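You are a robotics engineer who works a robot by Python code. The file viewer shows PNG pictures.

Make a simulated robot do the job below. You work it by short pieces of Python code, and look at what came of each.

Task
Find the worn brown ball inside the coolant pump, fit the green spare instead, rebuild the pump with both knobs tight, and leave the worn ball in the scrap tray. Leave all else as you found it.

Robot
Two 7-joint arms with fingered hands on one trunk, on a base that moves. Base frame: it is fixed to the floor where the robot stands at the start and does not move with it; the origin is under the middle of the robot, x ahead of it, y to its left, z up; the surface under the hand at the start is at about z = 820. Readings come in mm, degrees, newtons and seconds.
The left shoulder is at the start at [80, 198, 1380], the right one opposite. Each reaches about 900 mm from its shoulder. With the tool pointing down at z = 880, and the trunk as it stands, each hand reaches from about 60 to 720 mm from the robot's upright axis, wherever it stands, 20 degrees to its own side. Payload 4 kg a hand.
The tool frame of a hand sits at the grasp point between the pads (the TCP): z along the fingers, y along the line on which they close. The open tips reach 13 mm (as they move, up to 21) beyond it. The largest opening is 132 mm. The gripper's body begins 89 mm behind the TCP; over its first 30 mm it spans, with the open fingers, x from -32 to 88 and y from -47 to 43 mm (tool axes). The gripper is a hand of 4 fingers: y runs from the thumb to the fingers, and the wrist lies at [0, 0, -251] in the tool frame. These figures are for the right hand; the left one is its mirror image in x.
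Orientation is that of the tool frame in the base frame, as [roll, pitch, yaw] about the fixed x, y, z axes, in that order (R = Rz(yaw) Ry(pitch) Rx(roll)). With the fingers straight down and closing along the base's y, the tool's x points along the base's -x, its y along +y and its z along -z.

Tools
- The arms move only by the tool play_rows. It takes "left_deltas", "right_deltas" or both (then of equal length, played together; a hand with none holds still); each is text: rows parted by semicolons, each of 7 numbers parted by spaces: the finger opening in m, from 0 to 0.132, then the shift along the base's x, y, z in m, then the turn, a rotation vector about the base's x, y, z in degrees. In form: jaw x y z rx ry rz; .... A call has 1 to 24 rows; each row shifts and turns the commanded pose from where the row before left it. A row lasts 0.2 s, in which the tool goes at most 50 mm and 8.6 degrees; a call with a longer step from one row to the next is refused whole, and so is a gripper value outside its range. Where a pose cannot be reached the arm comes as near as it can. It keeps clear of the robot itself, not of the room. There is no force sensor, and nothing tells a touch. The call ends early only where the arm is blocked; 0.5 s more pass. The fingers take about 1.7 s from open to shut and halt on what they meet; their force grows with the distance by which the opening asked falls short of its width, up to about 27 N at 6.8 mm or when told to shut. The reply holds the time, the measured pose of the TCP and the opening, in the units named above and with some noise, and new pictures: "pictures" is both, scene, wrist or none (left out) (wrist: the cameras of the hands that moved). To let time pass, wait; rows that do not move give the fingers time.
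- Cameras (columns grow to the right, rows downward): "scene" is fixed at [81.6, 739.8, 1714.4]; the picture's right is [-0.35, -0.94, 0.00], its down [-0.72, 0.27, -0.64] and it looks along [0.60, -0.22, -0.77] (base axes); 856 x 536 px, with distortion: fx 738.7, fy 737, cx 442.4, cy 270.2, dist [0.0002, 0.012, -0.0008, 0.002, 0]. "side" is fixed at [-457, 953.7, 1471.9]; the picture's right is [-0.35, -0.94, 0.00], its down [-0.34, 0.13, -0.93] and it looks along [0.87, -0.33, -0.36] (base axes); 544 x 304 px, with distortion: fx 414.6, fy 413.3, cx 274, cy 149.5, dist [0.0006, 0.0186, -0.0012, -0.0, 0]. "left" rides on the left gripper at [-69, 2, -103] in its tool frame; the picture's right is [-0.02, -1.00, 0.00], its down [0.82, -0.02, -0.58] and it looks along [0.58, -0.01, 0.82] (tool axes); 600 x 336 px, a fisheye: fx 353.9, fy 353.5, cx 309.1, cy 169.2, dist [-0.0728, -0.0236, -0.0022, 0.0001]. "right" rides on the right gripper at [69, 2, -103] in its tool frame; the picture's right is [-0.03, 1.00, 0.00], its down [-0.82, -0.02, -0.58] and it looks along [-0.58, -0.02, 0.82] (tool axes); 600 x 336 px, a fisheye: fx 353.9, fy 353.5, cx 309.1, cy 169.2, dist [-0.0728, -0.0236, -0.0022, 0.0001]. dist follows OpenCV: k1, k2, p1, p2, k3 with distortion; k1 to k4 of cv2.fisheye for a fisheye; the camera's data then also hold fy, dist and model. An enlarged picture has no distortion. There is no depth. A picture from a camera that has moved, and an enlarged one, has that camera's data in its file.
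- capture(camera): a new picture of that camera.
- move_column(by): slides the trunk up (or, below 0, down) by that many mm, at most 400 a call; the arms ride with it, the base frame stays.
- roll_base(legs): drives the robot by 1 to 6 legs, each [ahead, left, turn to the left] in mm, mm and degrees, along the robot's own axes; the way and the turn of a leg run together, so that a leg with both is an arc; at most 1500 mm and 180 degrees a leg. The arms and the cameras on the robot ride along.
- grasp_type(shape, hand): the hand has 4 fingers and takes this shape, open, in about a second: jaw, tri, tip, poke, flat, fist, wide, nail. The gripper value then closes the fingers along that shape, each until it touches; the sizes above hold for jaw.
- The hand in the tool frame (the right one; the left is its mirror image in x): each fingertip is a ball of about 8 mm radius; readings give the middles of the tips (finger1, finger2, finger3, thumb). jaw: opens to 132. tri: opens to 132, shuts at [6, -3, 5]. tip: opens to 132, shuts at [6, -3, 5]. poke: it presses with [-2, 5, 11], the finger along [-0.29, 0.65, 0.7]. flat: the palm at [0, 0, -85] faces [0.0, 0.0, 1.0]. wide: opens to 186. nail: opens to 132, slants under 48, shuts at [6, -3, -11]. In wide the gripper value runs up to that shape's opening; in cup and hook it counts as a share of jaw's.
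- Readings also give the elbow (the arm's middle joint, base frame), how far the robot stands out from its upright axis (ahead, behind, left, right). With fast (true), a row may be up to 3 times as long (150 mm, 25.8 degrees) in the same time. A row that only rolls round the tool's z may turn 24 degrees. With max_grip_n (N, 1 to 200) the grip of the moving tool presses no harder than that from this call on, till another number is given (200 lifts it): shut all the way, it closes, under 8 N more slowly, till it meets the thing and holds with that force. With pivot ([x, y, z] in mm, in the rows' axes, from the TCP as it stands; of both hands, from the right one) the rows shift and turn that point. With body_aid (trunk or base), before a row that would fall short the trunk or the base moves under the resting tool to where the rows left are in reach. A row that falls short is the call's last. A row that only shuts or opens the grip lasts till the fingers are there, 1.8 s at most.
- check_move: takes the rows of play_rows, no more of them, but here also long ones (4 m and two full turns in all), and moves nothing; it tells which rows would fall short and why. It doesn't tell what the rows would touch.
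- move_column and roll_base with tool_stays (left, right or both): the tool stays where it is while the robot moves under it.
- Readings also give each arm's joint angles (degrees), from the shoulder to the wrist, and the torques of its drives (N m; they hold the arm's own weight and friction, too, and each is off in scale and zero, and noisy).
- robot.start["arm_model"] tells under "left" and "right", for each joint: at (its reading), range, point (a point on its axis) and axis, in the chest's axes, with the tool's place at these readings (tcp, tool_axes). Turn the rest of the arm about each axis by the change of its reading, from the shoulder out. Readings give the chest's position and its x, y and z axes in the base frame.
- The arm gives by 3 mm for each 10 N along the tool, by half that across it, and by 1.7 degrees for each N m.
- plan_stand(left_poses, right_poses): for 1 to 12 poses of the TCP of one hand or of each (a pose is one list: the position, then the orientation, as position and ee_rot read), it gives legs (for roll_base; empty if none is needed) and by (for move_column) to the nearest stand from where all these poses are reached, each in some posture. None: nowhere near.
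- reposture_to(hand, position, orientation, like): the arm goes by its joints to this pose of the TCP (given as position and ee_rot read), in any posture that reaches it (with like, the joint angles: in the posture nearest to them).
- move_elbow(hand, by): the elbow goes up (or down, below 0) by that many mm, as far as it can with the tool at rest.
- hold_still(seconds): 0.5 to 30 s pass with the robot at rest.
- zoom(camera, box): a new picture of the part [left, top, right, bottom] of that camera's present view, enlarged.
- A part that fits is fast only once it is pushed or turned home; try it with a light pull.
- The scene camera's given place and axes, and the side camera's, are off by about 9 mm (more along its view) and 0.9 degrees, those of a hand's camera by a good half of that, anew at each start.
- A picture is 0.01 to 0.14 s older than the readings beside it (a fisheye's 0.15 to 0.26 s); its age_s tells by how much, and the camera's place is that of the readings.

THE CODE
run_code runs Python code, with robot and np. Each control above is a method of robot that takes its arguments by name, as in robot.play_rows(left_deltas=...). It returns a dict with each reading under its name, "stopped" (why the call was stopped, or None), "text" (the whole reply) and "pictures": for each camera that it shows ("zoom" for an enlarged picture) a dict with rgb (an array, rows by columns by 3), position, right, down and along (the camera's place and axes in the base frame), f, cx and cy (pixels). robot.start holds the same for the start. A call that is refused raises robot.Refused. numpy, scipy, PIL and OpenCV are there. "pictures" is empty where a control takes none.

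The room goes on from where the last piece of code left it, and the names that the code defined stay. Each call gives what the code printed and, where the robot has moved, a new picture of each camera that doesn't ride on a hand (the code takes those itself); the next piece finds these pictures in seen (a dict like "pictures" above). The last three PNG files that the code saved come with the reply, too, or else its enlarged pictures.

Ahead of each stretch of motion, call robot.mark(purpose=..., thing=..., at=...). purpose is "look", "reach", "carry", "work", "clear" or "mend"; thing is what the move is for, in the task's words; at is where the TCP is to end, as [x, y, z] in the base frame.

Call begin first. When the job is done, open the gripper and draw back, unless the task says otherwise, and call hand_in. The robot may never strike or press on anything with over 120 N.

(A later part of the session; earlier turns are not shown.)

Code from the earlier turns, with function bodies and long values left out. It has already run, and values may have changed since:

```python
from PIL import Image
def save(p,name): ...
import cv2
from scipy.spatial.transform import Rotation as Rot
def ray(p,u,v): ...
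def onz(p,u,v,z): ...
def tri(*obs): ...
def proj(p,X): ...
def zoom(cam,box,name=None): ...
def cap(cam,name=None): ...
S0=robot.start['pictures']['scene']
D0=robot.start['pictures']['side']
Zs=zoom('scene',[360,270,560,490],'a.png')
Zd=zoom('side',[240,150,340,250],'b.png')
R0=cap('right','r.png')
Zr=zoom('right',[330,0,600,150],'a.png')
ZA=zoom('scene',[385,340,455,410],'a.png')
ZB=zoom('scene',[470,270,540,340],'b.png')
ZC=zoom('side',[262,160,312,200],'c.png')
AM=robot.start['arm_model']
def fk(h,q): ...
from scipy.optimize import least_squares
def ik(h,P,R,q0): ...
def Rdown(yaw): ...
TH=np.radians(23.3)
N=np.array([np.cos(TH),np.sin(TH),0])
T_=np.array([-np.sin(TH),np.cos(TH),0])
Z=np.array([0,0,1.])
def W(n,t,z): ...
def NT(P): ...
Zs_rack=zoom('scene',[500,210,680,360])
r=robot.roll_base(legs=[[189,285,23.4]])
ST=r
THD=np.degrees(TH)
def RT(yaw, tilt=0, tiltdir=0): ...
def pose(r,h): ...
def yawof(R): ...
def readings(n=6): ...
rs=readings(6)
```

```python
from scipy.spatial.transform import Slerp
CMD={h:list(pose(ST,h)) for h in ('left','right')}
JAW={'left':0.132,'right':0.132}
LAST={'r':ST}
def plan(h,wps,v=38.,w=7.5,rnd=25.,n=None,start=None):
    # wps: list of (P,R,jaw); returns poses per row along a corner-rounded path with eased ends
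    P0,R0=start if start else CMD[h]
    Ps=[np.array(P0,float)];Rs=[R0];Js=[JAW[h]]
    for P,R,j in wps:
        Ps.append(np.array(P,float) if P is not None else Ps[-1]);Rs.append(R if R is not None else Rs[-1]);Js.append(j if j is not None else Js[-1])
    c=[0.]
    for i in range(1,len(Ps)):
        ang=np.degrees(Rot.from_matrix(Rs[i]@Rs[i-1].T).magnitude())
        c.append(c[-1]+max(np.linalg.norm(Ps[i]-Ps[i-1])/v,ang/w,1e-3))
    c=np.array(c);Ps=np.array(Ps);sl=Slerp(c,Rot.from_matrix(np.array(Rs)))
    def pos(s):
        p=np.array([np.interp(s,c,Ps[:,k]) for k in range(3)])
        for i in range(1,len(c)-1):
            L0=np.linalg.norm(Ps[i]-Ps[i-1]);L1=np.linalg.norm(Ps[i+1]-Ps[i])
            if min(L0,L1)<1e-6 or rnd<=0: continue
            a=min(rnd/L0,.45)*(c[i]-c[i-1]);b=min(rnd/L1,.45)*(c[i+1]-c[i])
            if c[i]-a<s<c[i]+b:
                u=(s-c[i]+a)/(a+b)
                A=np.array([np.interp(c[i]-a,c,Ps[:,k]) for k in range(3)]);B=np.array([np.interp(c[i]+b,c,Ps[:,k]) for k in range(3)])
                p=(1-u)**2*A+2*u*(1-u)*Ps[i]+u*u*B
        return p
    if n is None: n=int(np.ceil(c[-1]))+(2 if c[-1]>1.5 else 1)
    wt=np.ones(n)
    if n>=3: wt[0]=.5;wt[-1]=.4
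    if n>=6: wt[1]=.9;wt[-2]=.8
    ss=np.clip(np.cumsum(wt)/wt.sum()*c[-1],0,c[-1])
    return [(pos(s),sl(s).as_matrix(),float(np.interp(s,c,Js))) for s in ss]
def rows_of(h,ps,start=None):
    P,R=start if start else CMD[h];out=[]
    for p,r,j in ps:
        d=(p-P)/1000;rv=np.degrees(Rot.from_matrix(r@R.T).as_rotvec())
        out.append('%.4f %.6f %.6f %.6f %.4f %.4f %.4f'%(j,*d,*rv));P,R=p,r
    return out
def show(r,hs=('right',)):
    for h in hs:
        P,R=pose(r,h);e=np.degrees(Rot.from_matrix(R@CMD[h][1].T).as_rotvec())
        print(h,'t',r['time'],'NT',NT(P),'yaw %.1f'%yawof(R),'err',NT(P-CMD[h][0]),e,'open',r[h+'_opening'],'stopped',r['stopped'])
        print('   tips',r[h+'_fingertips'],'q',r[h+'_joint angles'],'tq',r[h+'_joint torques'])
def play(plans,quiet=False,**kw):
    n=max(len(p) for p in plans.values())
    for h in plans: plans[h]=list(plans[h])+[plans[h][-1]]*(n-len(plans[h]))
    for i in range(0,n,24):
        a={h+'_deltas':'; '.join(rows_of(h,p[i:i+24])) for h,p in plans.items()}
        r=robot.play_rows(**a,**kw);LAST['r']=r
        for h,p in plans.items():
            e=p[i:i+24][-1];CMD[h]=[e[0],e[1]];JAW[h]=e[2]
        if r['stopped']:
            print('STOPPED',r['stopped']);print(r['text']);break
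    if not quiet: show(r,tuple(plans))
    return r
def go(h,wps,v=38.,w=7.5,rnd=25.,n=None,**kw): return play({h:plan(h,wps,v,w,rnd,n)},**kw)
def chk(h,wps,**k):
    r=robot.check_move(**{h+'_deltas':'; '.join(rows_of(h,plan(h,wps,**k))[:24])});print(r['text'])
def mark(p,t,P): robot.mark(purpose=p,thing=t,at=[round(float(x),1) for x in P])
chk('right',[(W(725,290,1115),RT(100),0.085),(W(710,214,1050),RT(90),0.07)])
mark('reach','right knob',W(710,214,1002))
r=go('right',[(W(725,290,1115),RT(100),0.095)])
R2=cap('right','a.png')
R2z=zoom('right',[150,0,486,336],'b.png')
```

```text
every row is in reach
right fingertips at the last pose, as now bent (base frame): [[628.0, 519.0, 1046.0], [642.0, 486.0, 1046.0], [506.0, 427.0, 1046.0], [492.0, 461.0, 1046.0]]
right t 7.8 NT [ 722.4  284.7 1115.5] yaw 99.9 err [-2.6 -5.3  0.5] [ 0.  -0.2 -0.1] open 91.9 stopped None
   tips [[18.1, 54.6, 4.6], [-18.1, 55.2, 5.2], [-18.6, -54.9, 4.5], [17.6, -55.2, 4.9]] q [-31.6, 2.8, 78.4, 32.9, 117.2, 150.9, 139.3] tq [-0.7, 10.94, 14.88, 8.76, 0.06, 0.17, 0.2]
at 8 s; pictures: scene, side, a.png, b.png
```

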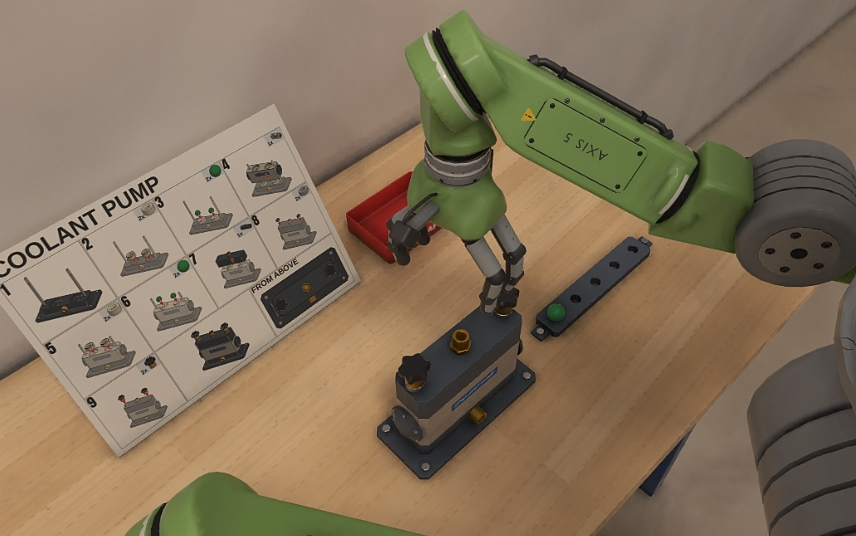

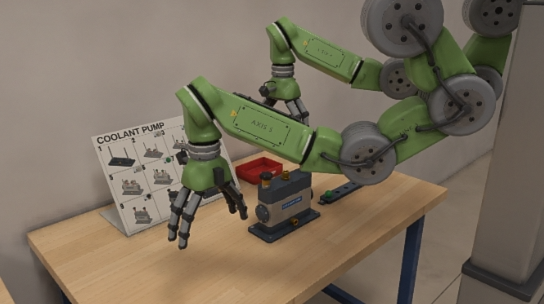

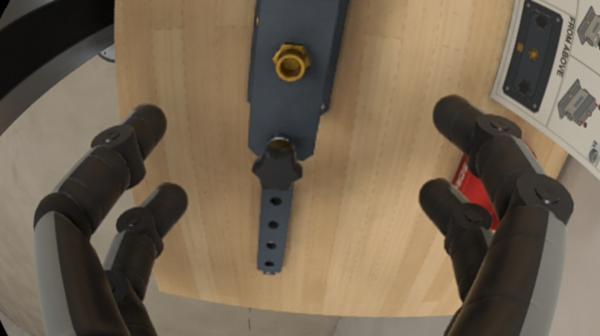

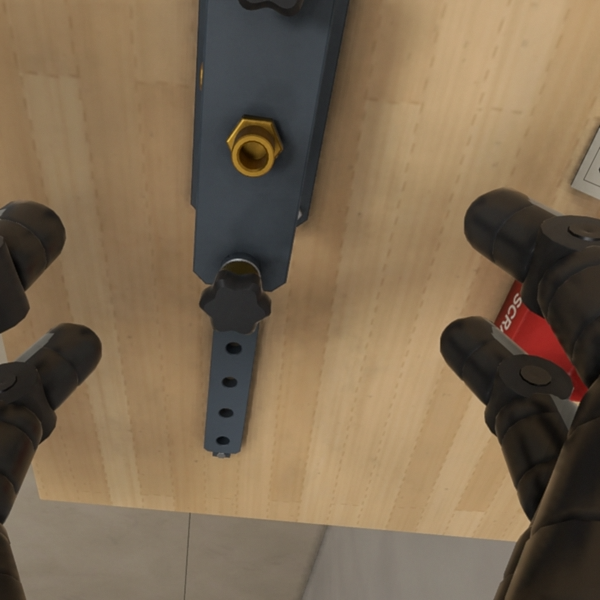

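```python
print(r['text'])
for i in range(4):
    p=cap('right');print(NT(p['position']),np.round(np.array(p['along'])*1000))
R2a=zoom('right',[240,30,340,130],'a.png')
R2b=zoom('right',[225,125,325,285],'b.png')
Zs=zoom('scene',[360,270,560,490],'c.png')
```

```text
time: 7.8
left_position: [264.1, 818.7, 1037.5]
left_ee_rot: [180.0, -0.2, -156.5]
left_opening: 131.8
left_shape: jaw
left_fingertips: [[-17.2, 74.3, 4.9], [18.0, 73.9, 4.6], [18.0, -73.8, 5.6], [-17.7, -74.0, 5.1]]
left_joint angles: [40.5, -38.7, 81.3, 70.5, 60.8, -148.8, 110.3]
left_joint torques: [0.18, 6.43, 11.17, 5.16, -0.04, 0.05, -0.05]
left_elbow: [136.3, 548.8, 1201.9]
right_position: [550.9, 547.2, 1115.5]
right_ee_rot: [179.8, 0.1, 123.2]
right_opening: 91.9
right_shape: jaw
right_fingertips: [[18.1, 54.6, 4.6], [-18.1, 55.2, 5.2], [-18.6, -54.9, 4.5], [17.6, -55.2, 4.9]]
right_joint angles: [-31.6, 2.8, 78.4, 32.9, 117.2, 150.9, 139.3]
right_joint torques: [-0.7, 10.94, 14.88, 8.76, 0.06, 0.17, 0.2]
right_elbow: [381.0, 306.6, 1275.7]
right joints allow a turn about the tool's z of: [40.0, -320.0]
trunk travel left (down, up): [-838.0, 2.0]
robot x, y, heading: [130.2, 306.0, 24.0]
stands out: [563.0, 275.0, 497.0, 290.0]
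chest position: [127.1, 308.3, 1432.9]
chest axes: [[0.9166, 0.3999, -0.0016], [-0.3999, 0.9166, -0.001], [0.0011, 0.0016, 1.0]]
[ 711.3  354.1 1218. ] [ 307. -491. -815.]
[ 711.3  354.1 1218. ] [ 307. -491. -815.]
[ 711.3  354.1 1218. ] [ 307. -491. -815.]
[ 711.3  354.1 1218. ] [ 307. -491. -815.]
at 8 s; pictures: a.png, b.png, c.png
```

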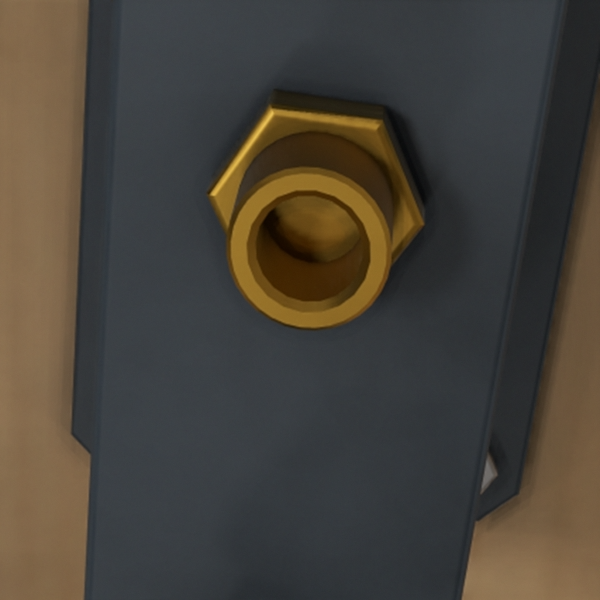

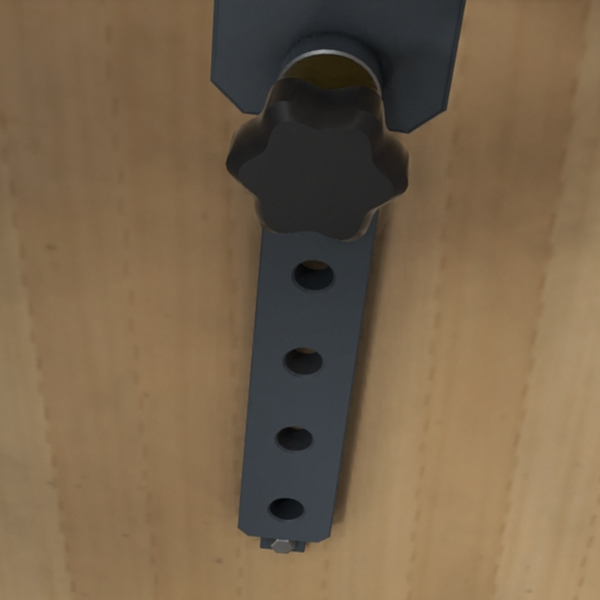

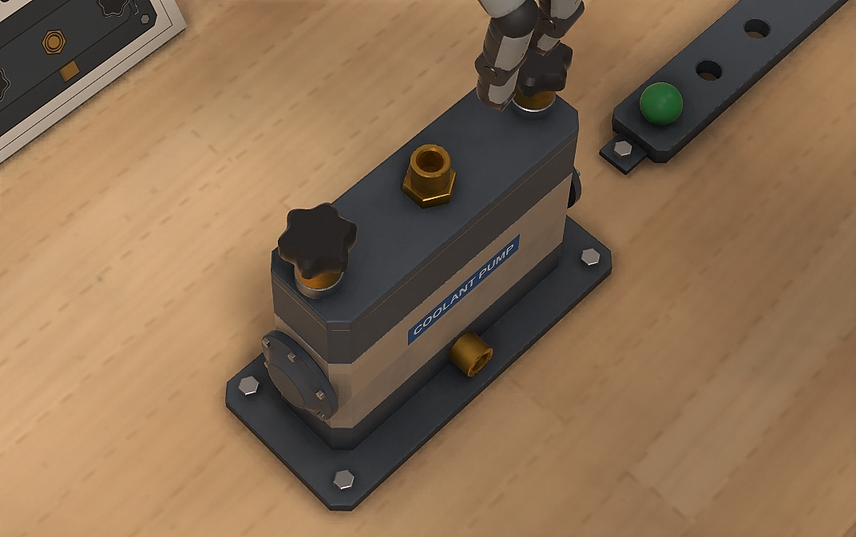

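```python
def sync(h):
    P,R=pose(LAST['r'],h); CMD[h][0]=P
sync('right');sync('left')
CMD['left'][1]=pose(LAST['r'],'left')[1]
OBS=[]  # (camera, picture, name, u, v, sigma px)
def add(cam,p,d,s=1.0):
    for k,(u,v) in d.items(): OBS.append((cam,p,k,u,v,s))
add('scene',Zs,{'outlet':(430,159.5),'b1':(248,384.5),'b2':(344,478.5),'b3':(590,256.5),'ball':(661,103),'rb':(623,148.5),'inlet':(480,361)},0.7)
add('scene',ZA,{'knobA':(386,196)},2.5); add('scene',ZB,{'knobB':(425,172)},2.5)
add('scene',Zs_rack,{'h1':(377,318),'h2':(447,257),'h3':(515,198),'h4':(580,141),'rb2':(621,109),'rb':(250,432),'ball':(307,367)},1)
add('side',Zd,{'outlet':(259,66),'b1':(157,236),'b2':(211,268),'b3':(352,191),'ball':(389,134),'rb':(369,159),'inlet':(290,223),'knobA':(198,73),'knobB':(313,27)},1)
add('side',ZC,{'outlet':(261,86),'knobA':(112,101)},1.5)
add('right',Zr,{'b3':(437,186),'b4':(420,286),'rb':(325,281),'ball':(294,301),'h1':(228,323),'h2':(175,346),'h3':(124,367),'h4':(77,387),'rb2':(46,399)},1)
add('right',R2a,{'outlet':(310,248)},2)
add('right',R2b,{'knobB':(317,179),'h1':(314,275),'h2':(303,362),'h3':(294,439),'h4':(286,509),'rb2':(282,546)},1.5)
CAL={c:np.zeros(6) for c in ('scene','side','right','left')}
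def camaxes(p): return np.array([p['right'],p['down'],p['along']],float).T
def mount(cam,p):
    # nominal (unzoomed) camera axes for this picture
    return p.get('_A0',camaxes(p))
def fix(cam,p,c=None):
    c=CAL[cam] if c is None else c
    A0=mount(cam,p);q=dict(p)
    dR=A0@Rot.from_rotvec(np.radians(c[3:])).as_matrix()@A0.T
    q['position']=np.array(p['position'])+A0@c[:3]
    for k in ('right','down','along'): q[k]=dR@np.array(p[k])
    return q
for nm,p,p0 in [('Zs',Zs,S0),('Zd',Zd,D0),('Zr',Zr,R0),('R2a',R2a,R2),('R2b',R2b,R2)]:
    print(nm,np.degrees(Rot.from_matrix(camaxes(p)@camaxes(p0).T).magnitude()),p['f'],p['cx'],p['cy'],p['rgb'].shape)
```

```text
Zs 6.072187193888886e-15 1796.0 385.5 0.3 (537, 856, 3)
Zd 3.7295309507291665e-15 1268.9 222.9 -1.6 (307, 544, 3)
Zr 3.646199748090089e-15 383.2 -22.9 491.6 (600, 600, 3)
R2a 1.1064684978156877e-14 1891.5 412.2 811.1 (600, 600, 3)
R2b 1.1064684978156877e-14 1249.2 429.9 160.6 (600, 600, 3)
at 8 s; pictures: none, as the robot has not moved
```

```python
PTS={}
def ba(verbose=True,extra=None):
    names=sorted({o[2] for o in OBS if sum(x[2]==o[2] for x in OBS)>=2})
    obs=[o for o in OBS if o[2] in names]
    cams=['scene','side','right','left']
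    keys={}
    for o in obs:
        if o[0] in('right','left'): keys.setdefault((o[0],tuple(np.round(o[1]['position'],1))),len(keys))
    X0=[PTS[k] if k in PTS else tri(*[(fix(o[0],o[1]),o[3],o[4]) for o in obs if o[2]==k])[0] for k in names]
    x0=np.r_[np.concatenate([CAL[c] for c in cams]),np.concatenate(X0),np.zeros(6*len(keys))]
    sg={'scene':[6,6,9,.6,.6,.6],'side':[6,6,9,.6,.6,.6],'right':[3,3,4,.4,.4,.4],'left':[3,3,4,.4,.4,.4]}
    nP=24+3*len(names)
    def f(x,det=False):
        C={c:x[6*i:6*i+6] for i,c in enumerate(cams)};X=dict(zip(names,x[24:nP].reshape(-1,3)));E=x[nP:].reshape(-1,6)
        res=[];cache={}
        for cam,p,k,u,v,s in obs:
            if id(p) not in cache:
                c=C[cam]
                if cam in('right','left'): c=c+E[keys[(cam,tuple(np.round(p['position'],1)))]]
                cache[id(p)]=fix(cam,p,c)
            res.append((proj(cache[id(p)],X[k])[0]-[u,v])/s)
        if det: return res
        out=[np.concatenate(res)]+[C[c]/sg[c] for c in cams]+[(E/[.35,.35,.35,.08,.08,.08]).ravel()]
        if extra: out.append(extra(X))
        return np.concatenate(out)
    s=least_squares(f,x0,loss='soft_l1',f_scale=2.)
    cov=np.linalg.inv(s.jac.T@s.jac);sd=np.sqrt(np.diag(cov))
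    for i,c in enumerate(cams): CAL[c]=s.x[6*i:6*i+6].copy()
    for i,k in enumerate(names): PTS[k]=s.x[24+3*i:27+3*i].copy()
    if verbose:
        print('cost',round(s.cost,1),'n',len(obs))
        for i,c in enumerate(cams): print(c,np.round(CAL[c],2).tolist(),np.round(sd[6*i:6*i+6],2).tolist())
        for i,k in enumerate(names): print(k,NT(PTS[k]),sd[24+3*i:27+3*i])
        for o,e in zip(obs,f(s.x,True)):
            if np.linalg.norm(e)>2.2: print('  big',o[0],o[2],o[3],o[4],e*o[5])
def level(X):
    o=[]
    for grp in (['b1','b2','b3','b4'],['h1','h2','h3','h4'],['rb','rb2'],['knobA','knobB']):
        g=[X[k][2] for k in grp if k in X]
        o+= [(z-np.mean(g))/0.2 for z in g]
    if all(k in X for k in('knobA','knobB','outlet')): o+=list(((X['knobA']+X['knobB'])/2-X['outlet'])[:2]/0.4)
    return np.array(o)
ba(extra=level)
```

```text
cost 9.5 n 42
scene [0.43, -1.48, -7.81, 0.39, 0.26, -0.09] [3.62, 3.95, 5.69, 0.26, 0.2, 0.27]
side [3.1, -1.31, 6.1, 0.22, 0.23, 0.3] [4.66, 4.99, 7.53, 0.26, 0.21, 0.27]
right [1.03, -2.06, -0.43, -0.09, -0.23, -0.3] [2.23, 2.49, 3.14, 0.19, 0.22, 0.24]
left [-0.0, 0.0, 0.0, 0.0, -0.0, 0.0] [3.0, 3.0, 4.0, 0.4, 0.4, 0.4]
b1 [749.6 375.3 838.7] [2.8 2.3 4.2]
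b2 [673.8 375.2 838.7] [2.9 2.3 4.2]
b3 [674.9 180.5 838.7] [2.4 2.  4.2]
ball [713.1  74.9 850.2] [2.  1.9 4.2]
h1 [713.5  26.7 839. ] [1.9 1.9 4.3]
h2 [713.8 -21.2 839. ] [1.9 1.9 4.3]
h3 [714.  -69.3 839. ] [1.9 2.  4.3]
h4 [ 714.4 -117.2  839. ] [1.8 2.  4.3]
inlet [669.8 277.  845.3] [2.8 2.1 4.5]
knobA [ 710.   355.  1013.3] [2.5 1.9 3.8]
knobB [ 711.   204.3 1013.3] [2.1 1.8 3.8]
outlet [710.6 279.5 996.5] [2.2 1.8 3.9]
rb [713.2 107.7 835.2] [2.1 1.9 4.3]
rb2 [ 714.8 -149.9  835.2] [1.9 2.2 4.3]
at 8 s; pictures: none, as the robot has not moved
```

```python
R2t=[zoom('right',[410,80,510,230]),zoom('right',[110,90,210,240])];R2r=LAST['r']
r=go('right',[(W(711,204.5,1048),RT(90),0.056)])
R3r=r
R3=cap('right')
R3z=zoom('right',[180,60,430,310],'a.png')
Zs3=zoom('scene',[440,200,580,340],'b.png')
Zd3=zoom('side',[270,130,350,200],'c.png')
```

```text
right t 10.1 NT [ 709.9  207.2 1047.4] yaw 89.7 err [-1.1  2.7 -0.6] [ 0.1 -0.1 -0.3] open 56.0 stopped None
   tips [[18.5, 35.9, 5.1], [-17.8, 36.4, 5.1], [-17.9, -36.4, 5.5], [18.1, -35.3, 4.8]] q [-23.4, -12.2, 73.6, 50.2, 122.1, 145.1, 146.1] tq [-0.94, 8.65, 14.52, 8.97, 0.2, 0.0, 0.28]
at 10 s; pictures: scene, side, a.png, b.png, c.png
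```

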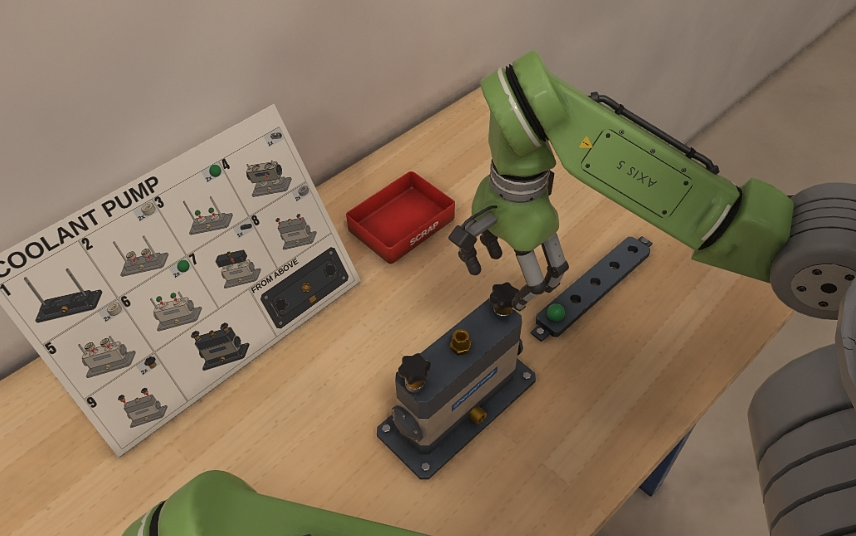

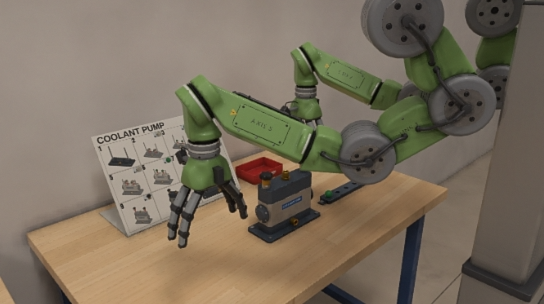

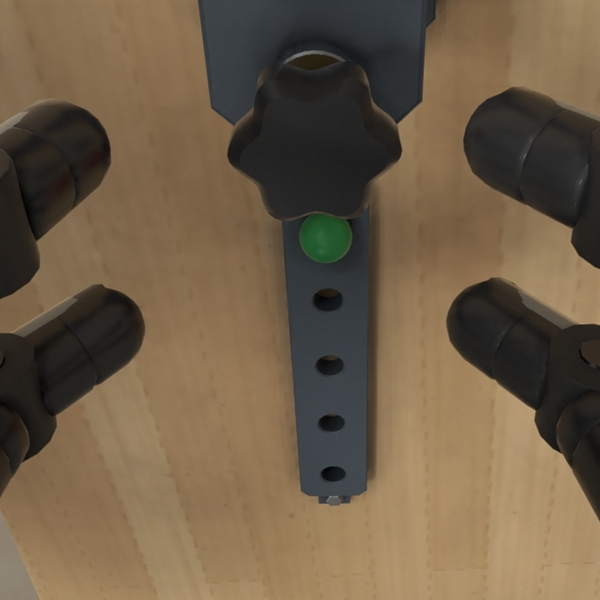

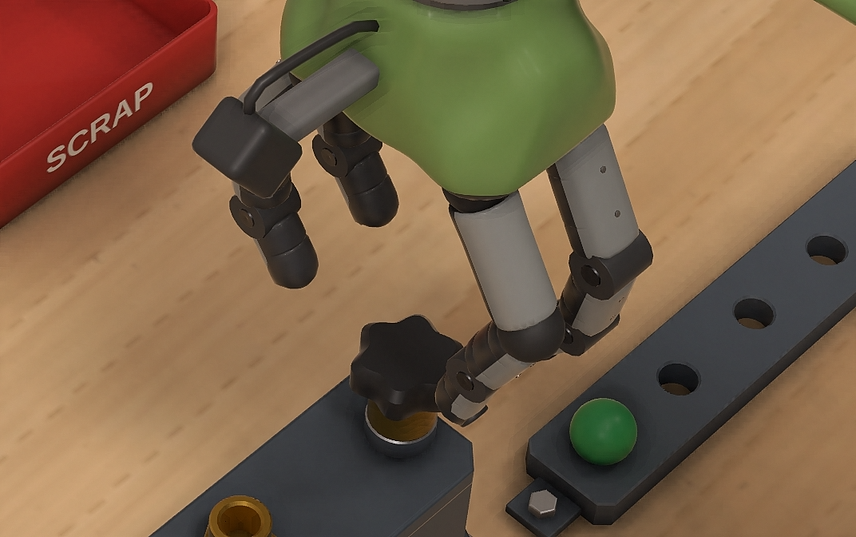

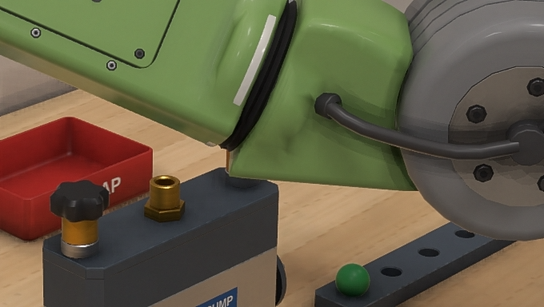

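```python
p=cap('right');print(NT(p['position']),NT(R3['position']),R3z['f'])
from scipy import ndimage as ndi
def radial_edge(img,c,r0,angs,span=0.35,sign=1):
    g=ndi.gaussian_filter(img.astype(float).sum(2) if img.ndim==3 else img.astype(float),0.8);out=[]
    rr=np.arange(r0*(1-span),r0*(1+span),0.25)
    for a in np.radians(angs):
        xs=c[0]+rr*np.cos(a);ys=c[1]+rr*np.sin(a)
        v=ndi.map_coordinates(g,[ys,xs],order=1);d=np.gradient(v)
        d=np.abs(d) if sign==0 else sign*d
        i=np.argmax(d);out.append((xs[i],ys[i]))
    return np.array(out)
P3,Rm3=pose(R3r,'right')
tips=np.array([[18,36,5],[-18,36,5],[-18,-36,5],[18,-36,5.]])
for t in tips: print(t,proj(fix('right',R3z),P3+Rm3@t))
E=[radial_edge(R3z['rgb'],(510,137),46,np.arange(130,235,8)),radial_edge(R3z['rgb'],(483,319),36,np.arange(135,250,8)),radial_edge(R3z['rgb'],(108,326),37,np.arange(-65,50,8)),radial_edge(R3z['rgb'],(66,150),45,np.arange(-50,55,8))]
def fitc(e):
    s=least_squares(lambda x:np.hypot(e[:,0]-x[0],e[:,1]-x[1])-x[2],[*e.mean(0),30],loss='soft_l1');return s.x,s.fun.std()
for e in E: print(fitc(e))
im=R3z['rgb'].copy()
for e in E:
    for u,v in e: cv2.circle(im,(int(round(u)),int(round(v))),1,(255,0,0),-1)
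Image.fromarray(im).save('a.png')
R3k=zoom('right',[265,70,355,160],'b.png')
R3b=zoom('right',[275,140,355,280],'c.png')
```

```text
[ 713.2  275.5 1150.4] [ 713.2  275.5 1150.4] 744.9
[18. 36.  5.] [[524.8 130.8]]
[-18.  36.   5.] [[496.9 308.5]]
[-18. -36.   5.] [[109.8 314. ]]
[ 18. -36.   5.] [[ 69.1 139.2]]
(array([514. , 141.9,  50.7]), np.float64(0.4428605087725796))
(array([487.1, 323.2,  41.1]), np.float64(0.18976767914112827))
(array([104. , 328.8,  40.3]), np.float64(0.16713766978825506))
(array([ 60.4, 152.8,  49.9]), np.float64(0.28294956779873853))
at 10 s; pictures: a.png, b.png, c.png
```

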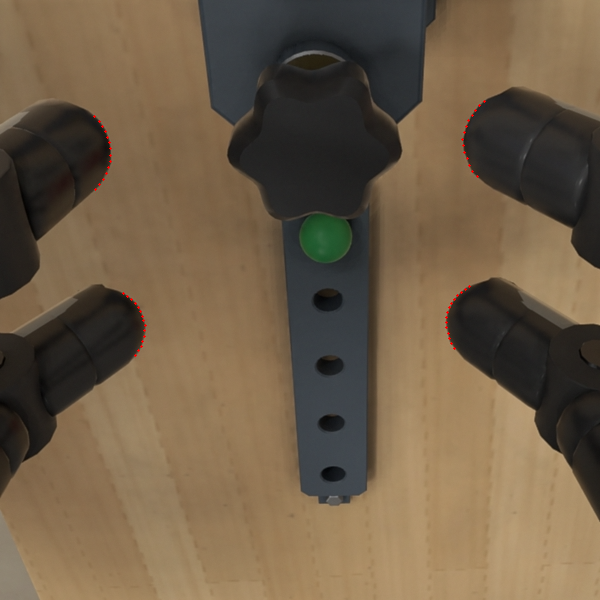

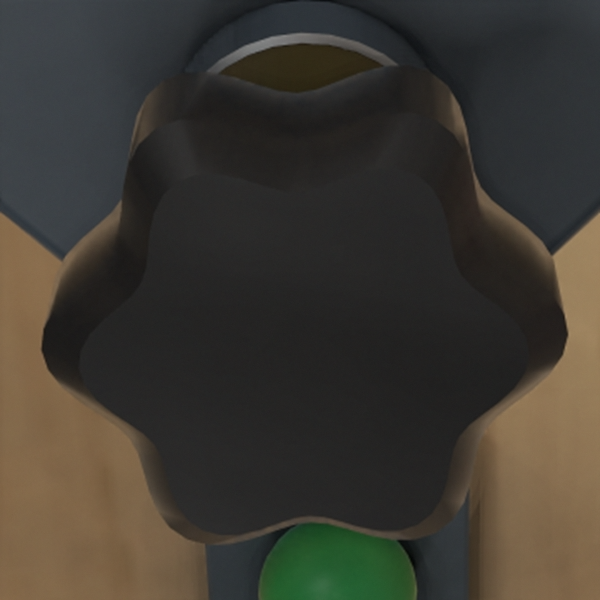

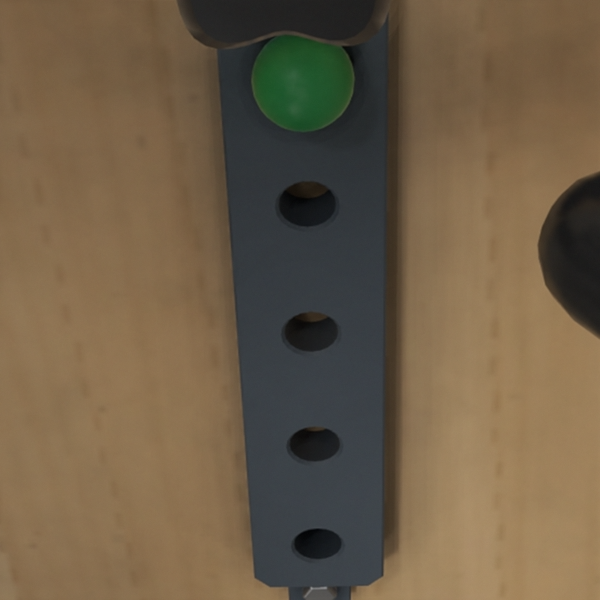

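```python
KOBS=[]
for t,e in zip(tips,E):
    c,_=fitc(e);KOBS.append(('right',R3z,P3+Rm3@t,c[0],c[1],2.0))
E2=[radial_edge(Zs3['rgb'],(292,263),25,np.arange(-10,170,10)),radial_edge(Zs3['rgb'],(374,202),24,np.arange(-10,150,10))]
for t,e in zip(tips[:2],E2):
    c,sd=fitc(e);print(c,sd,proj(fix('scene',Zs3),P3+Rm3@t),c[2]*np.linalg.norm(P3-Zs3['position'])/Zs3['f']);KOBS.append(('scene',Zs3,P3+Rm3@t,c[0],c[1],2.0))
add('right',R3k,{'knobB':(304,353)},2.5)
add('right',R3b,{'ball':(303,81),'h1':(307,204),'h2':(311,332),'h3':(314,445),'h4':(318,544)},1.5)
def ba(verbose=True,extra=None,only=None):
    names=sorted({o[2] for o in OBS if sum(x[2]==o[2] for x in OBS)>=2})
    obs=[o for o in OBS if o[2] in names]
    cams=['scene','side','right','left']
    keys={}
    for o in obs:
        if o[0] in('right','left'): keys.setdefault((o[0],tuple(np.round(o[1]['position'],1))),len(keys))
    X0=[PTS[k] if k in PTS else tri(*[(fix(o[0],o[1]),o[3],o[4]) for o in obs if o[2]==k])[0] for k in names]
    x0=np.r_[np.concatenate([CAL[c] for c in cams]),np.concatenate(X0),np.zeros(6*len(keys))]
    sg={'scene':[6,6,9,.6,.6,.6],'side':[6,6,9,.6,.6,.6],'right':[3,3,4,.4,.4,.4],'left':[3,3,4,.4,.4,.4]}
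    nP=24+3*len(names)
    def f(x,det=False):
        C={c:x[6*i:6*i+6] for i,c in enumerate(cams)};X=dict(zip(names,x[24:nP].reshape(-1,3)));E=x[nP:].reshape(-1,6)
        res=[];cache={}
        for cam,p,k,u,v,s in obs:
            if id(p) not in cache:
                c=C[cam]
                if cam in('right','left'): c=c+E[keys[(cam,tuple(np.round(p['position'],1)))]]
                cache[id(p)]=fix(cam,p,c)
            res.append((proj(cache[id(p)],X[k])[0]-[u,v])/s)
        for cam,p,Xw,u,v,s in KOBS: res.append((proj(fix(cam,p,C[cam]),Xw)[0]-[u,v])/s)
        if det: return res
        out=[np.concatenate(res)]+[C[c]/sg[c] for c in cams]+[(E/[.35,.35,.35,.08,.08,.08]).ravel()]
        if extra: out.append(extra(X))
        return np.concatenate(out)
    s=least_squares(f,x0,loss='soft_l1',f_scale=2.)
    cov=np.linalg.inv(s.jac.T@s.jac);sd=np.sqrt(np.diag(cov))
    for i,c in enumerate(cams): CAL[c]=s.x[6*i:6*i+6].copy()
    for i,k in enumerate(names): PTS[k]=s.x[24+3*i:27+3*i].copy()
    if verbose:
        print('cost',round(s.cost,1),'n',len(obs))
        for i,c in enumerate(cams): print(c,np.round(CAL[c],2).tolist(),np.round(sd[6*i:6*i+6],2).tolist())
        for i,k in enumerate(names):
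            if only is None or k in only: print(k,NT(PTS[k]),sd[24+3*i:27+3*i])
        for o,e in zip(obs+KOBS,f(s.x,True)):
            if np.linalg.norm(e)>2.2: print('  big',o[0],o[2],o[3],o[4],e*o[5])
ba(extra=level)
```

```text
[292.6 263.5  25.2] 0.38801783243002097 [[287.  269.4]] 7.745995696992345
[372.8 201.7  25.5] 0.34373999785234904 [[366.3 210. ]] 7.833528103634762
cost 22.1 n 48
scene [-1.53, -0.98, -9.19, 0.29, 0.23, 0.07] [2.6, 3.2, 4.05, 0.21, 0.17, 0.21]
side [0.34, 0.66, 4.15, 0.17, 0.24, 0.37] [4.04, 4.7, 6.21, 0.23, 0.2, 0.24]
right [2.82, -4.06, -0.21, 0.01, -0.4, -0.13] [0.44, 0.4, 0.59, 0.15, 0.15, 0.15]
left [0.0, 0.0, 0.0, 0.0, 0.0, -0.0] [3.0, 3.0, 4.0, 0.4, 0.4, 0.4]
b1 [751.2 378.3 835.6] [1.3 1.2 1.4]
b2 [675.1 378.3 835.6] [1.3 1.1 1.4]
b3 [675.7 183.3 835.6] [0.9 1.  1.4]
ball [713.8  77.2 847. ] [0.7 0.8 1.3]
h1 [714.1  28.8 835.4] [0.7 0.8 1.3]
h2 [714.3 -19.2 835.5] [0.8 0.9 1.3]
h3 [714.3 -67.4 835.4] [0.9 1.  1.3]
h4 [ 714.7 -115.4  835.4] [0.9 1.1 1.3]
inlet [670.9 279.7 842. ] [1.5 1.1 2.2]
knobA [ 711.7  357.1 1010. ] [0.7 0.7 1.2]
knobB [ 712.6  206.  1009.9] [0.5 0.6 1.1]
outlet [712.2 281.5 993.1] [0.5 0.5 1.2]
rb [714.  110.1 831.8] [0.8 0.9 1.4]
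rb2 [ 714.9 -147.9  831.7] [1.1 1.3 1.4]
at 10 s; pictures: none, as the robot has not moved
```

```python
KB=NT(PTS['knobB']);KA=NT(PTS['knobA'])
sync('right')
r=go('right',[(W(KB[0],KB[1],1008),RT(90.2),0.046)],v=20)
R4=zoom('right',[180,60,430,310],'a.png')
Zs4=zoom('scene',[450,240,560,350],'b.png')
```

```text
right t 11.4 NT [ 714.5  205.6 1010. ] yaw 90.2 err [ 1.9 -0.5  2. ] [0.1 0.1 0. ] open 46.8 stopped None
   tips [[18.0, 30.9, 4.9], [-18.5, 31.0, 4.4], [-17.3, -31.0, 4.7], [18.2, -30.8, 5.2]] q [-23.0, -10.1, 64.9, 53.3, 127.2, 138.4, 150.4] tq [-0.91, 8.16, 14.58, 9.16, 0.13, 0.01, 0.27]
at 11 s; pictures: scene, side, a.png, b.png
```

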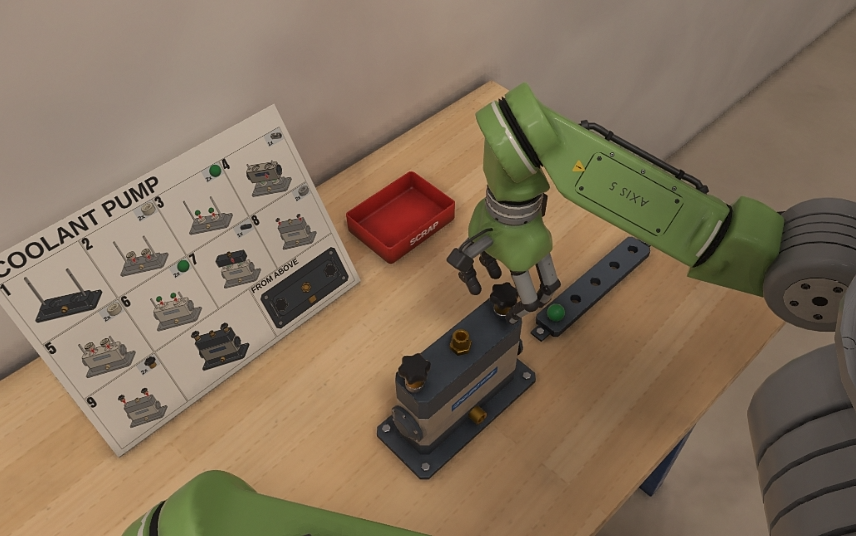

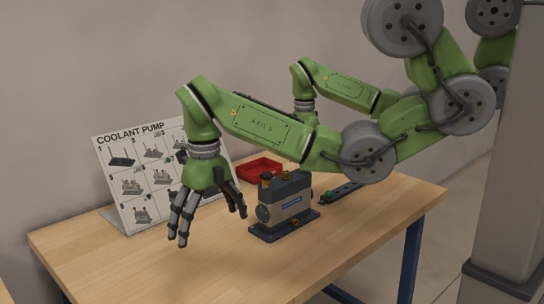

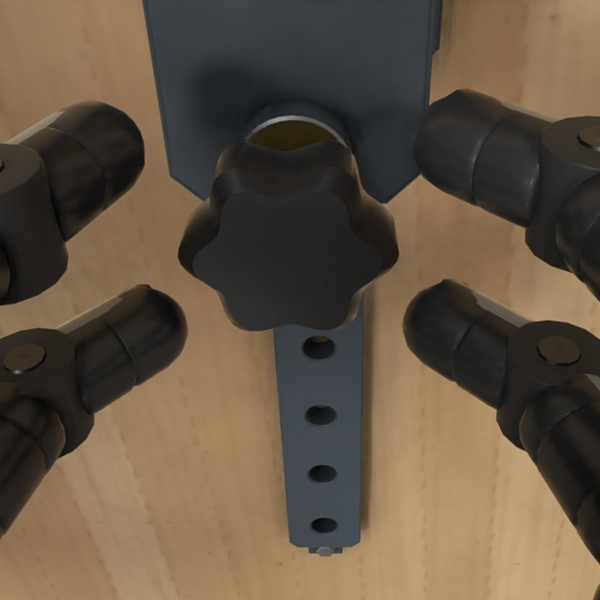

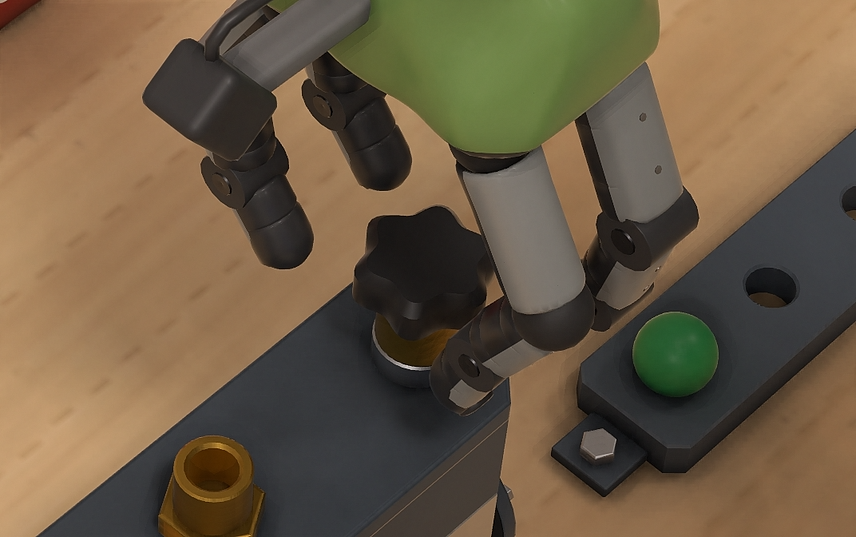

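```python
for i in range(2):
    r=robot.hold_still(seconds=0.5);LAST['r']=r;show(r);print(r['chest position'],r['robot x, y, heading'])
R4k=zoom('right',[250,120,360,230],'a.png')
print(proj(fix('right',R4k),PTS['knobB']))
```

```text
right t 11.9 NT [ 714.5  205.6 1010. ] yaw 90.1 err [ 1.9 -0.5  2. ] [ 0.1  0.1 -0.1] open 44.9 stopped None
   tips [[18.0, 30.9, 4.9], [-18.5, 31.0, 4.4], [-17.3, -31.0, 4.7], [17.9, -31.1, 6.2]] q [-23.0, -10.1, 64.9, 53.3, 127.2, 138.3, 150.4] tq [-0.94, 8.36, 14.71, 9.13, 0.1, 0.08, 0.26]
[127.1, 308.0, 1432.9] [130.2, 306.0, 24.0]
right t 12.4 NT [ 714.4  205.6 1010. ] yaw 90.1 err [ 1.8 -0.4  2. ] [ 0.1  0.1 -0.1] open 44.9 stopped None
   tips [[18.0, 30.9, 4.9], [-18.5, 31.0, 4.4], [-17.3, -31.0, 4.7], [17.9, -31.1, 6.2]] q [-23.0, -10.1, 64.9, 53.3, 127.2, 138.4, 150.4] tq [-0.87, 9.02, 14.35, 8.71, 0.13, 0.06, 0.23]
[127.1, 308.0, 1432.9] [130.2, 306.0, 24.0]
[[259.7 274.7]]
at 12 s; pictures: scene, side, a.png
```

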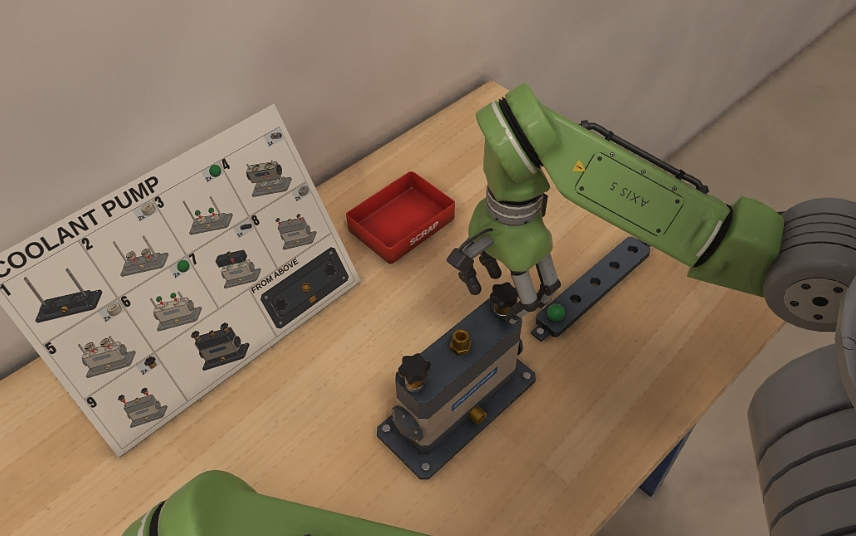

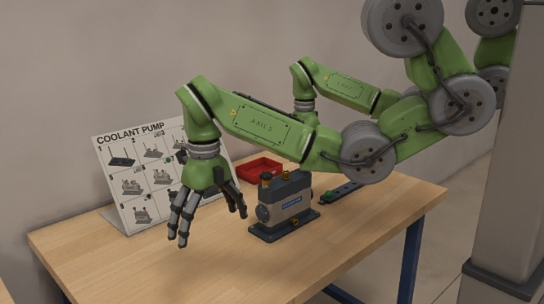

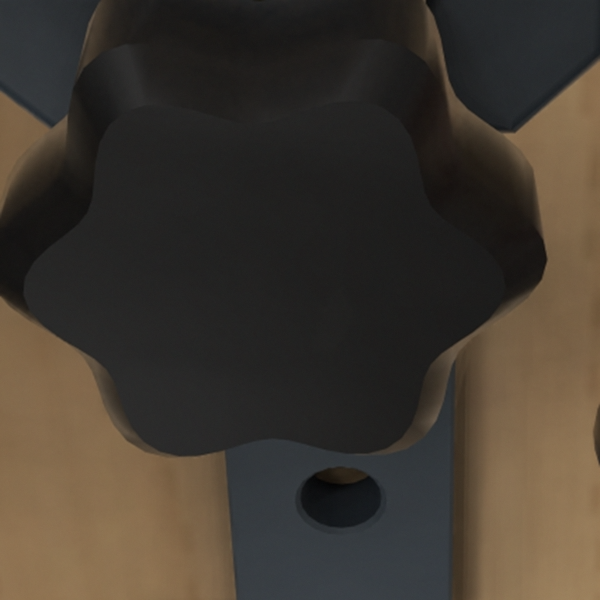

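```python
add('right',R4k,{'knobB':(266,287)},2.5)
ba(extra=level,only=['knobA','knobB'])
KB=NT(PTS['knobB']);KA=NT(PTS['knobA'])
sync('right')
r=go('right',[(W(KB[0],KB[1],1008),None,0.034)],n=2)
def grip(h,j,**kw): return play({h:[(CMD[h][0],CMD[h][1],j)]},**kw)
r=grip('right',0.0,max_grip_n=200)
R5=zoom('right',[180,60,430,310],'a.png')
Zs5=zoom('scene',[450,240,560,350],'b.png')
```

```text
cost 23.4 n 49
scene [-2.09, -0.03, -7.76, 0.36, 0.27, 0.05] [2.55, 3.13, 3.96, 0.21, 0.17, 0.21]
side [0.26, 0.66, 5.68, 0.19, 0.25, 0.35] [4.04, 4.67, 6.19, 0.23, 0.2, 0.24]
right [2.71, -4.22, -0.09, -0.05, -0.37, -0.11] [0.44, 0.39, 0.6, 0.15, 0.15, 0.14]
left [0.0, 0.0, -0.0, -0.0, 0.0, 0.0] [3.0, 3.0, 4.0, 0.4, 0.4, 0.4]
knobA [ 711.7  356.9 1010.4] [0.7 0.7 1.1]
knobB [ 712.8  205.9 1010.3] [0.4 0.6 1.1]
right t 13.2 NT [ 712.5  205.  1006.5] yaw 90.1 err [-0.3 -0.9 -1.5] [ 0.1  0.1 -0.1] open 30.3 stopped None
   tips [[18.5, 21.3, 5.6], [-18.0, 22.0, 4.7], [-18.3, -22.2, 5.2], [18.1, -21.8, 5.8]] q [-23.2, -10.5, 64.5, 53.9, 127.5, 137.9, 150.9] tq [-1.17, 8.38, 14.45, 8.82, 0.16, 0.09, 0.22]
right t 14.6 NT [ 712.7  206.  1003.5] yaw 90.2 err [-0.1  0.1 -4.5] [-0.2  0.1 -0. ] open 8.9 stopped None
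   tips [[18.0, 9.1, 3.5], [-17.7, 14.2, 4.2], [-18.3, -11.2, 4.0], [20.1, -3.8, 2.4]] q [-23.1, -10.4, 64.3, 53.8, 127.7, 137.8, 150.9] tq [-0.11, 10.03, 16.31, 10.54, 0.12, 0.2, 0.3]
at 15 s; pictures: scene, side, a.png, b.png
```

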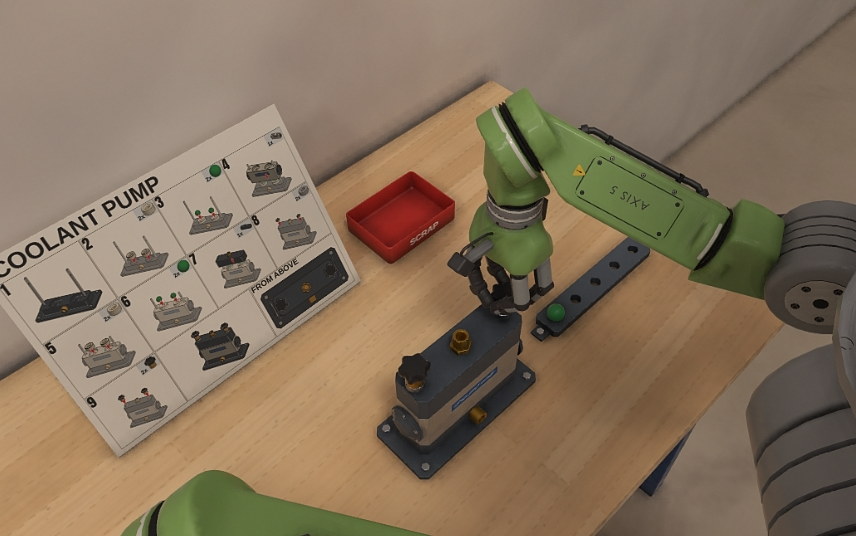

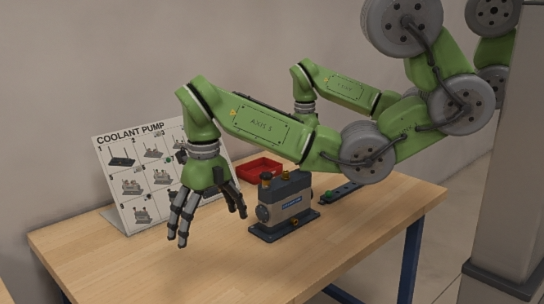

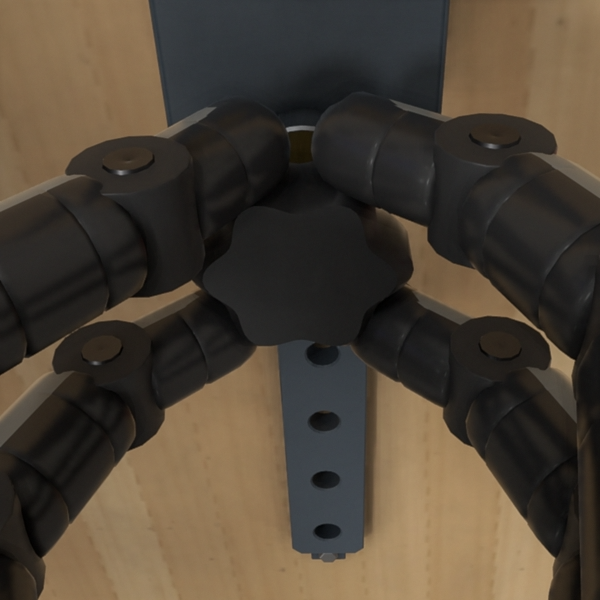

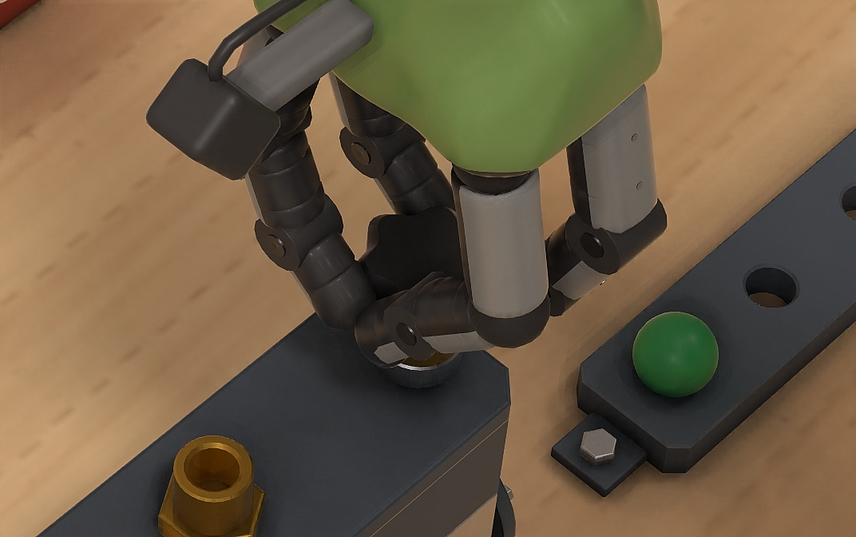

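```python
r=robot.hold_still(seconds=0.5);LAST['r']=r;show(r)
R5=zoom('right',[220,80,400,260],'a.png')
Zs5=zoom('scene',[470,270,540,340],'b.png')
P5,Rm5=pose(r,'right')
print(proj(fix('right',R5),PTS['knobB']),[proj(fix('right',R5),P5+Rm5@np.array(t)) for t in r['right_fingertips']],R5['f'])
```

```text
right t 15.1 NT [ 713.6  205.9 1003.3] yaw 90.2 err [ 0.9  0.  -4.7] [-0.2  0.1 -0. ] open 7.6 stopped None
   tips [[18.5, 7.8, 3.8], [-17.9, 12.8, 4.0], [-17.9, -9.9, 3.4], [19.7, -1.2, 1.5]] q [-23.2, -10.5, 64.2, 53.9, 127.7, 137.6, 151.0] tq [-0.76, 10.21, 17.55, 11.91, 0.35, 0.37, 0.26]
[[270.7 343.3]] [array([[349.1, 137.6]]), array([[390.1, 401.1]]), array([[205.9, 407.8]]), array([[261.7, 139.5]])] 1114.5
at 15 s; pictures: scene, side, a.png, b.png
```

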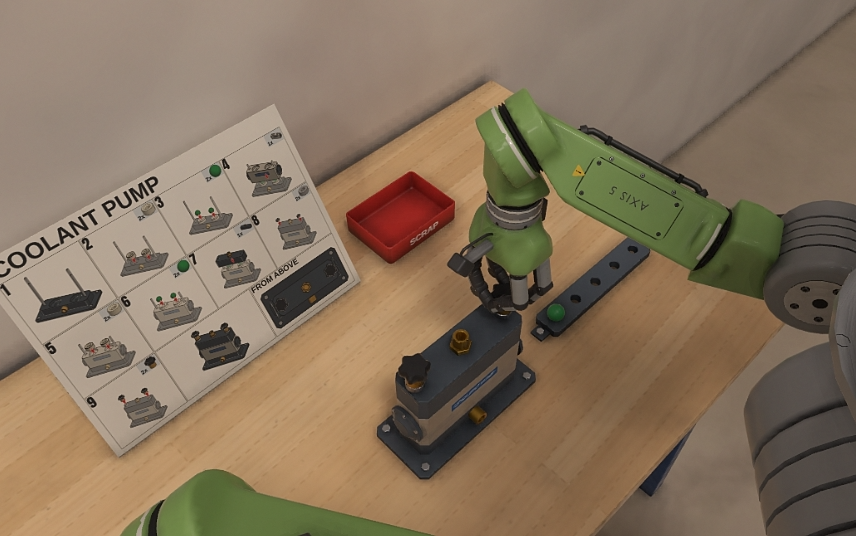

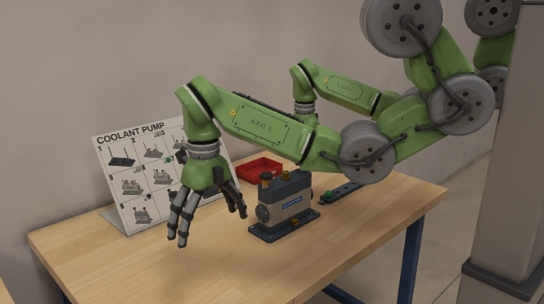

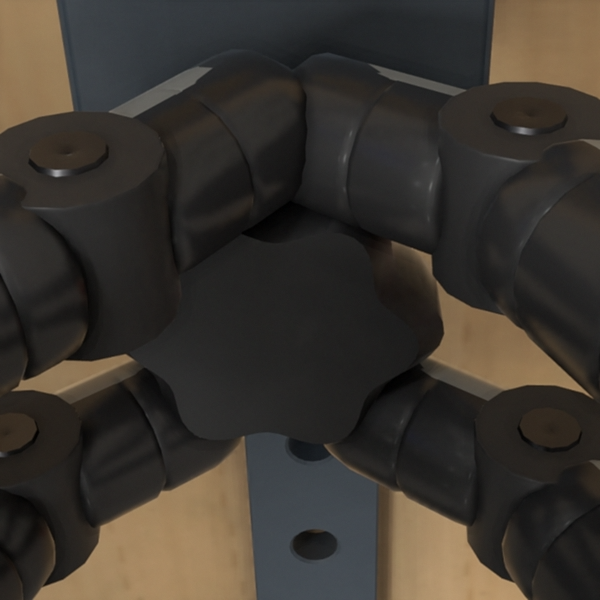

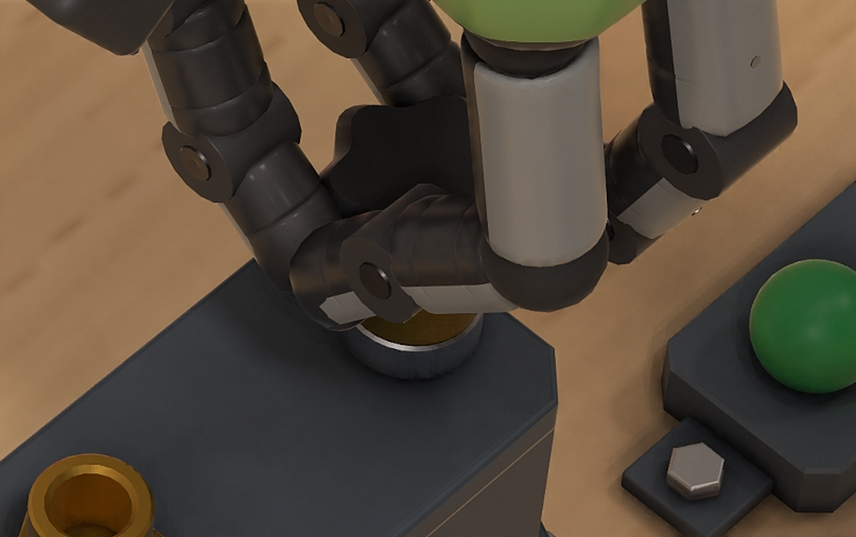

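```python
def roll(h,deg,step=22.,dz=0.,jaw=None,ease=True,**kw):
    P,R=CMD[h];n=int(np.ceil(abs(deg)/step))+(1 if ease else 0)
    wt=np.ones(n)
    if ease and n>2: wt[0]=.5;wt[-1]=.5
    s=np.cumsum(wt)/wt.sum();j0=JAW[h];j1=j0 if jaw is None else jaw
    ax=-R[:,2]
    return play({h:[(P+Z*dz*x,Rot.from_rotvec(ax*np.radians(deg*x)).as_matrix()@R,j1) for x in s]},**kw)
mark('work','right knob',CMD['right'][0])
r=roll('right',60,step=12)
R6=zoom('right',[220,80,400,260],'a.png')
Zs6=zoom('scene',[470,270,540,340],'b.png')
```

```text
right t 16.8 NT [ 716.1  204.4 1002.9] yaw 150.1 err [ 3.3 -1.4 -5.1] [-0.2  0.1 -0.1] open 0.1 stopped None
   tips [[18.1, 7.2, 3.7], [-18.0, 4.1, 1.3], [-17.7, -3.2, 2.7], [21.0, 7.2, -1.4]] q [-23.1, -13.6, 73.5, 44.3, 132.1, 131.1, 95.3] tq [-2.88, 9.33, 18.55, 10.9, 0.72, 1.74, 0.19]
at 17 s; pictures: scene, side, a.png, b.png
```

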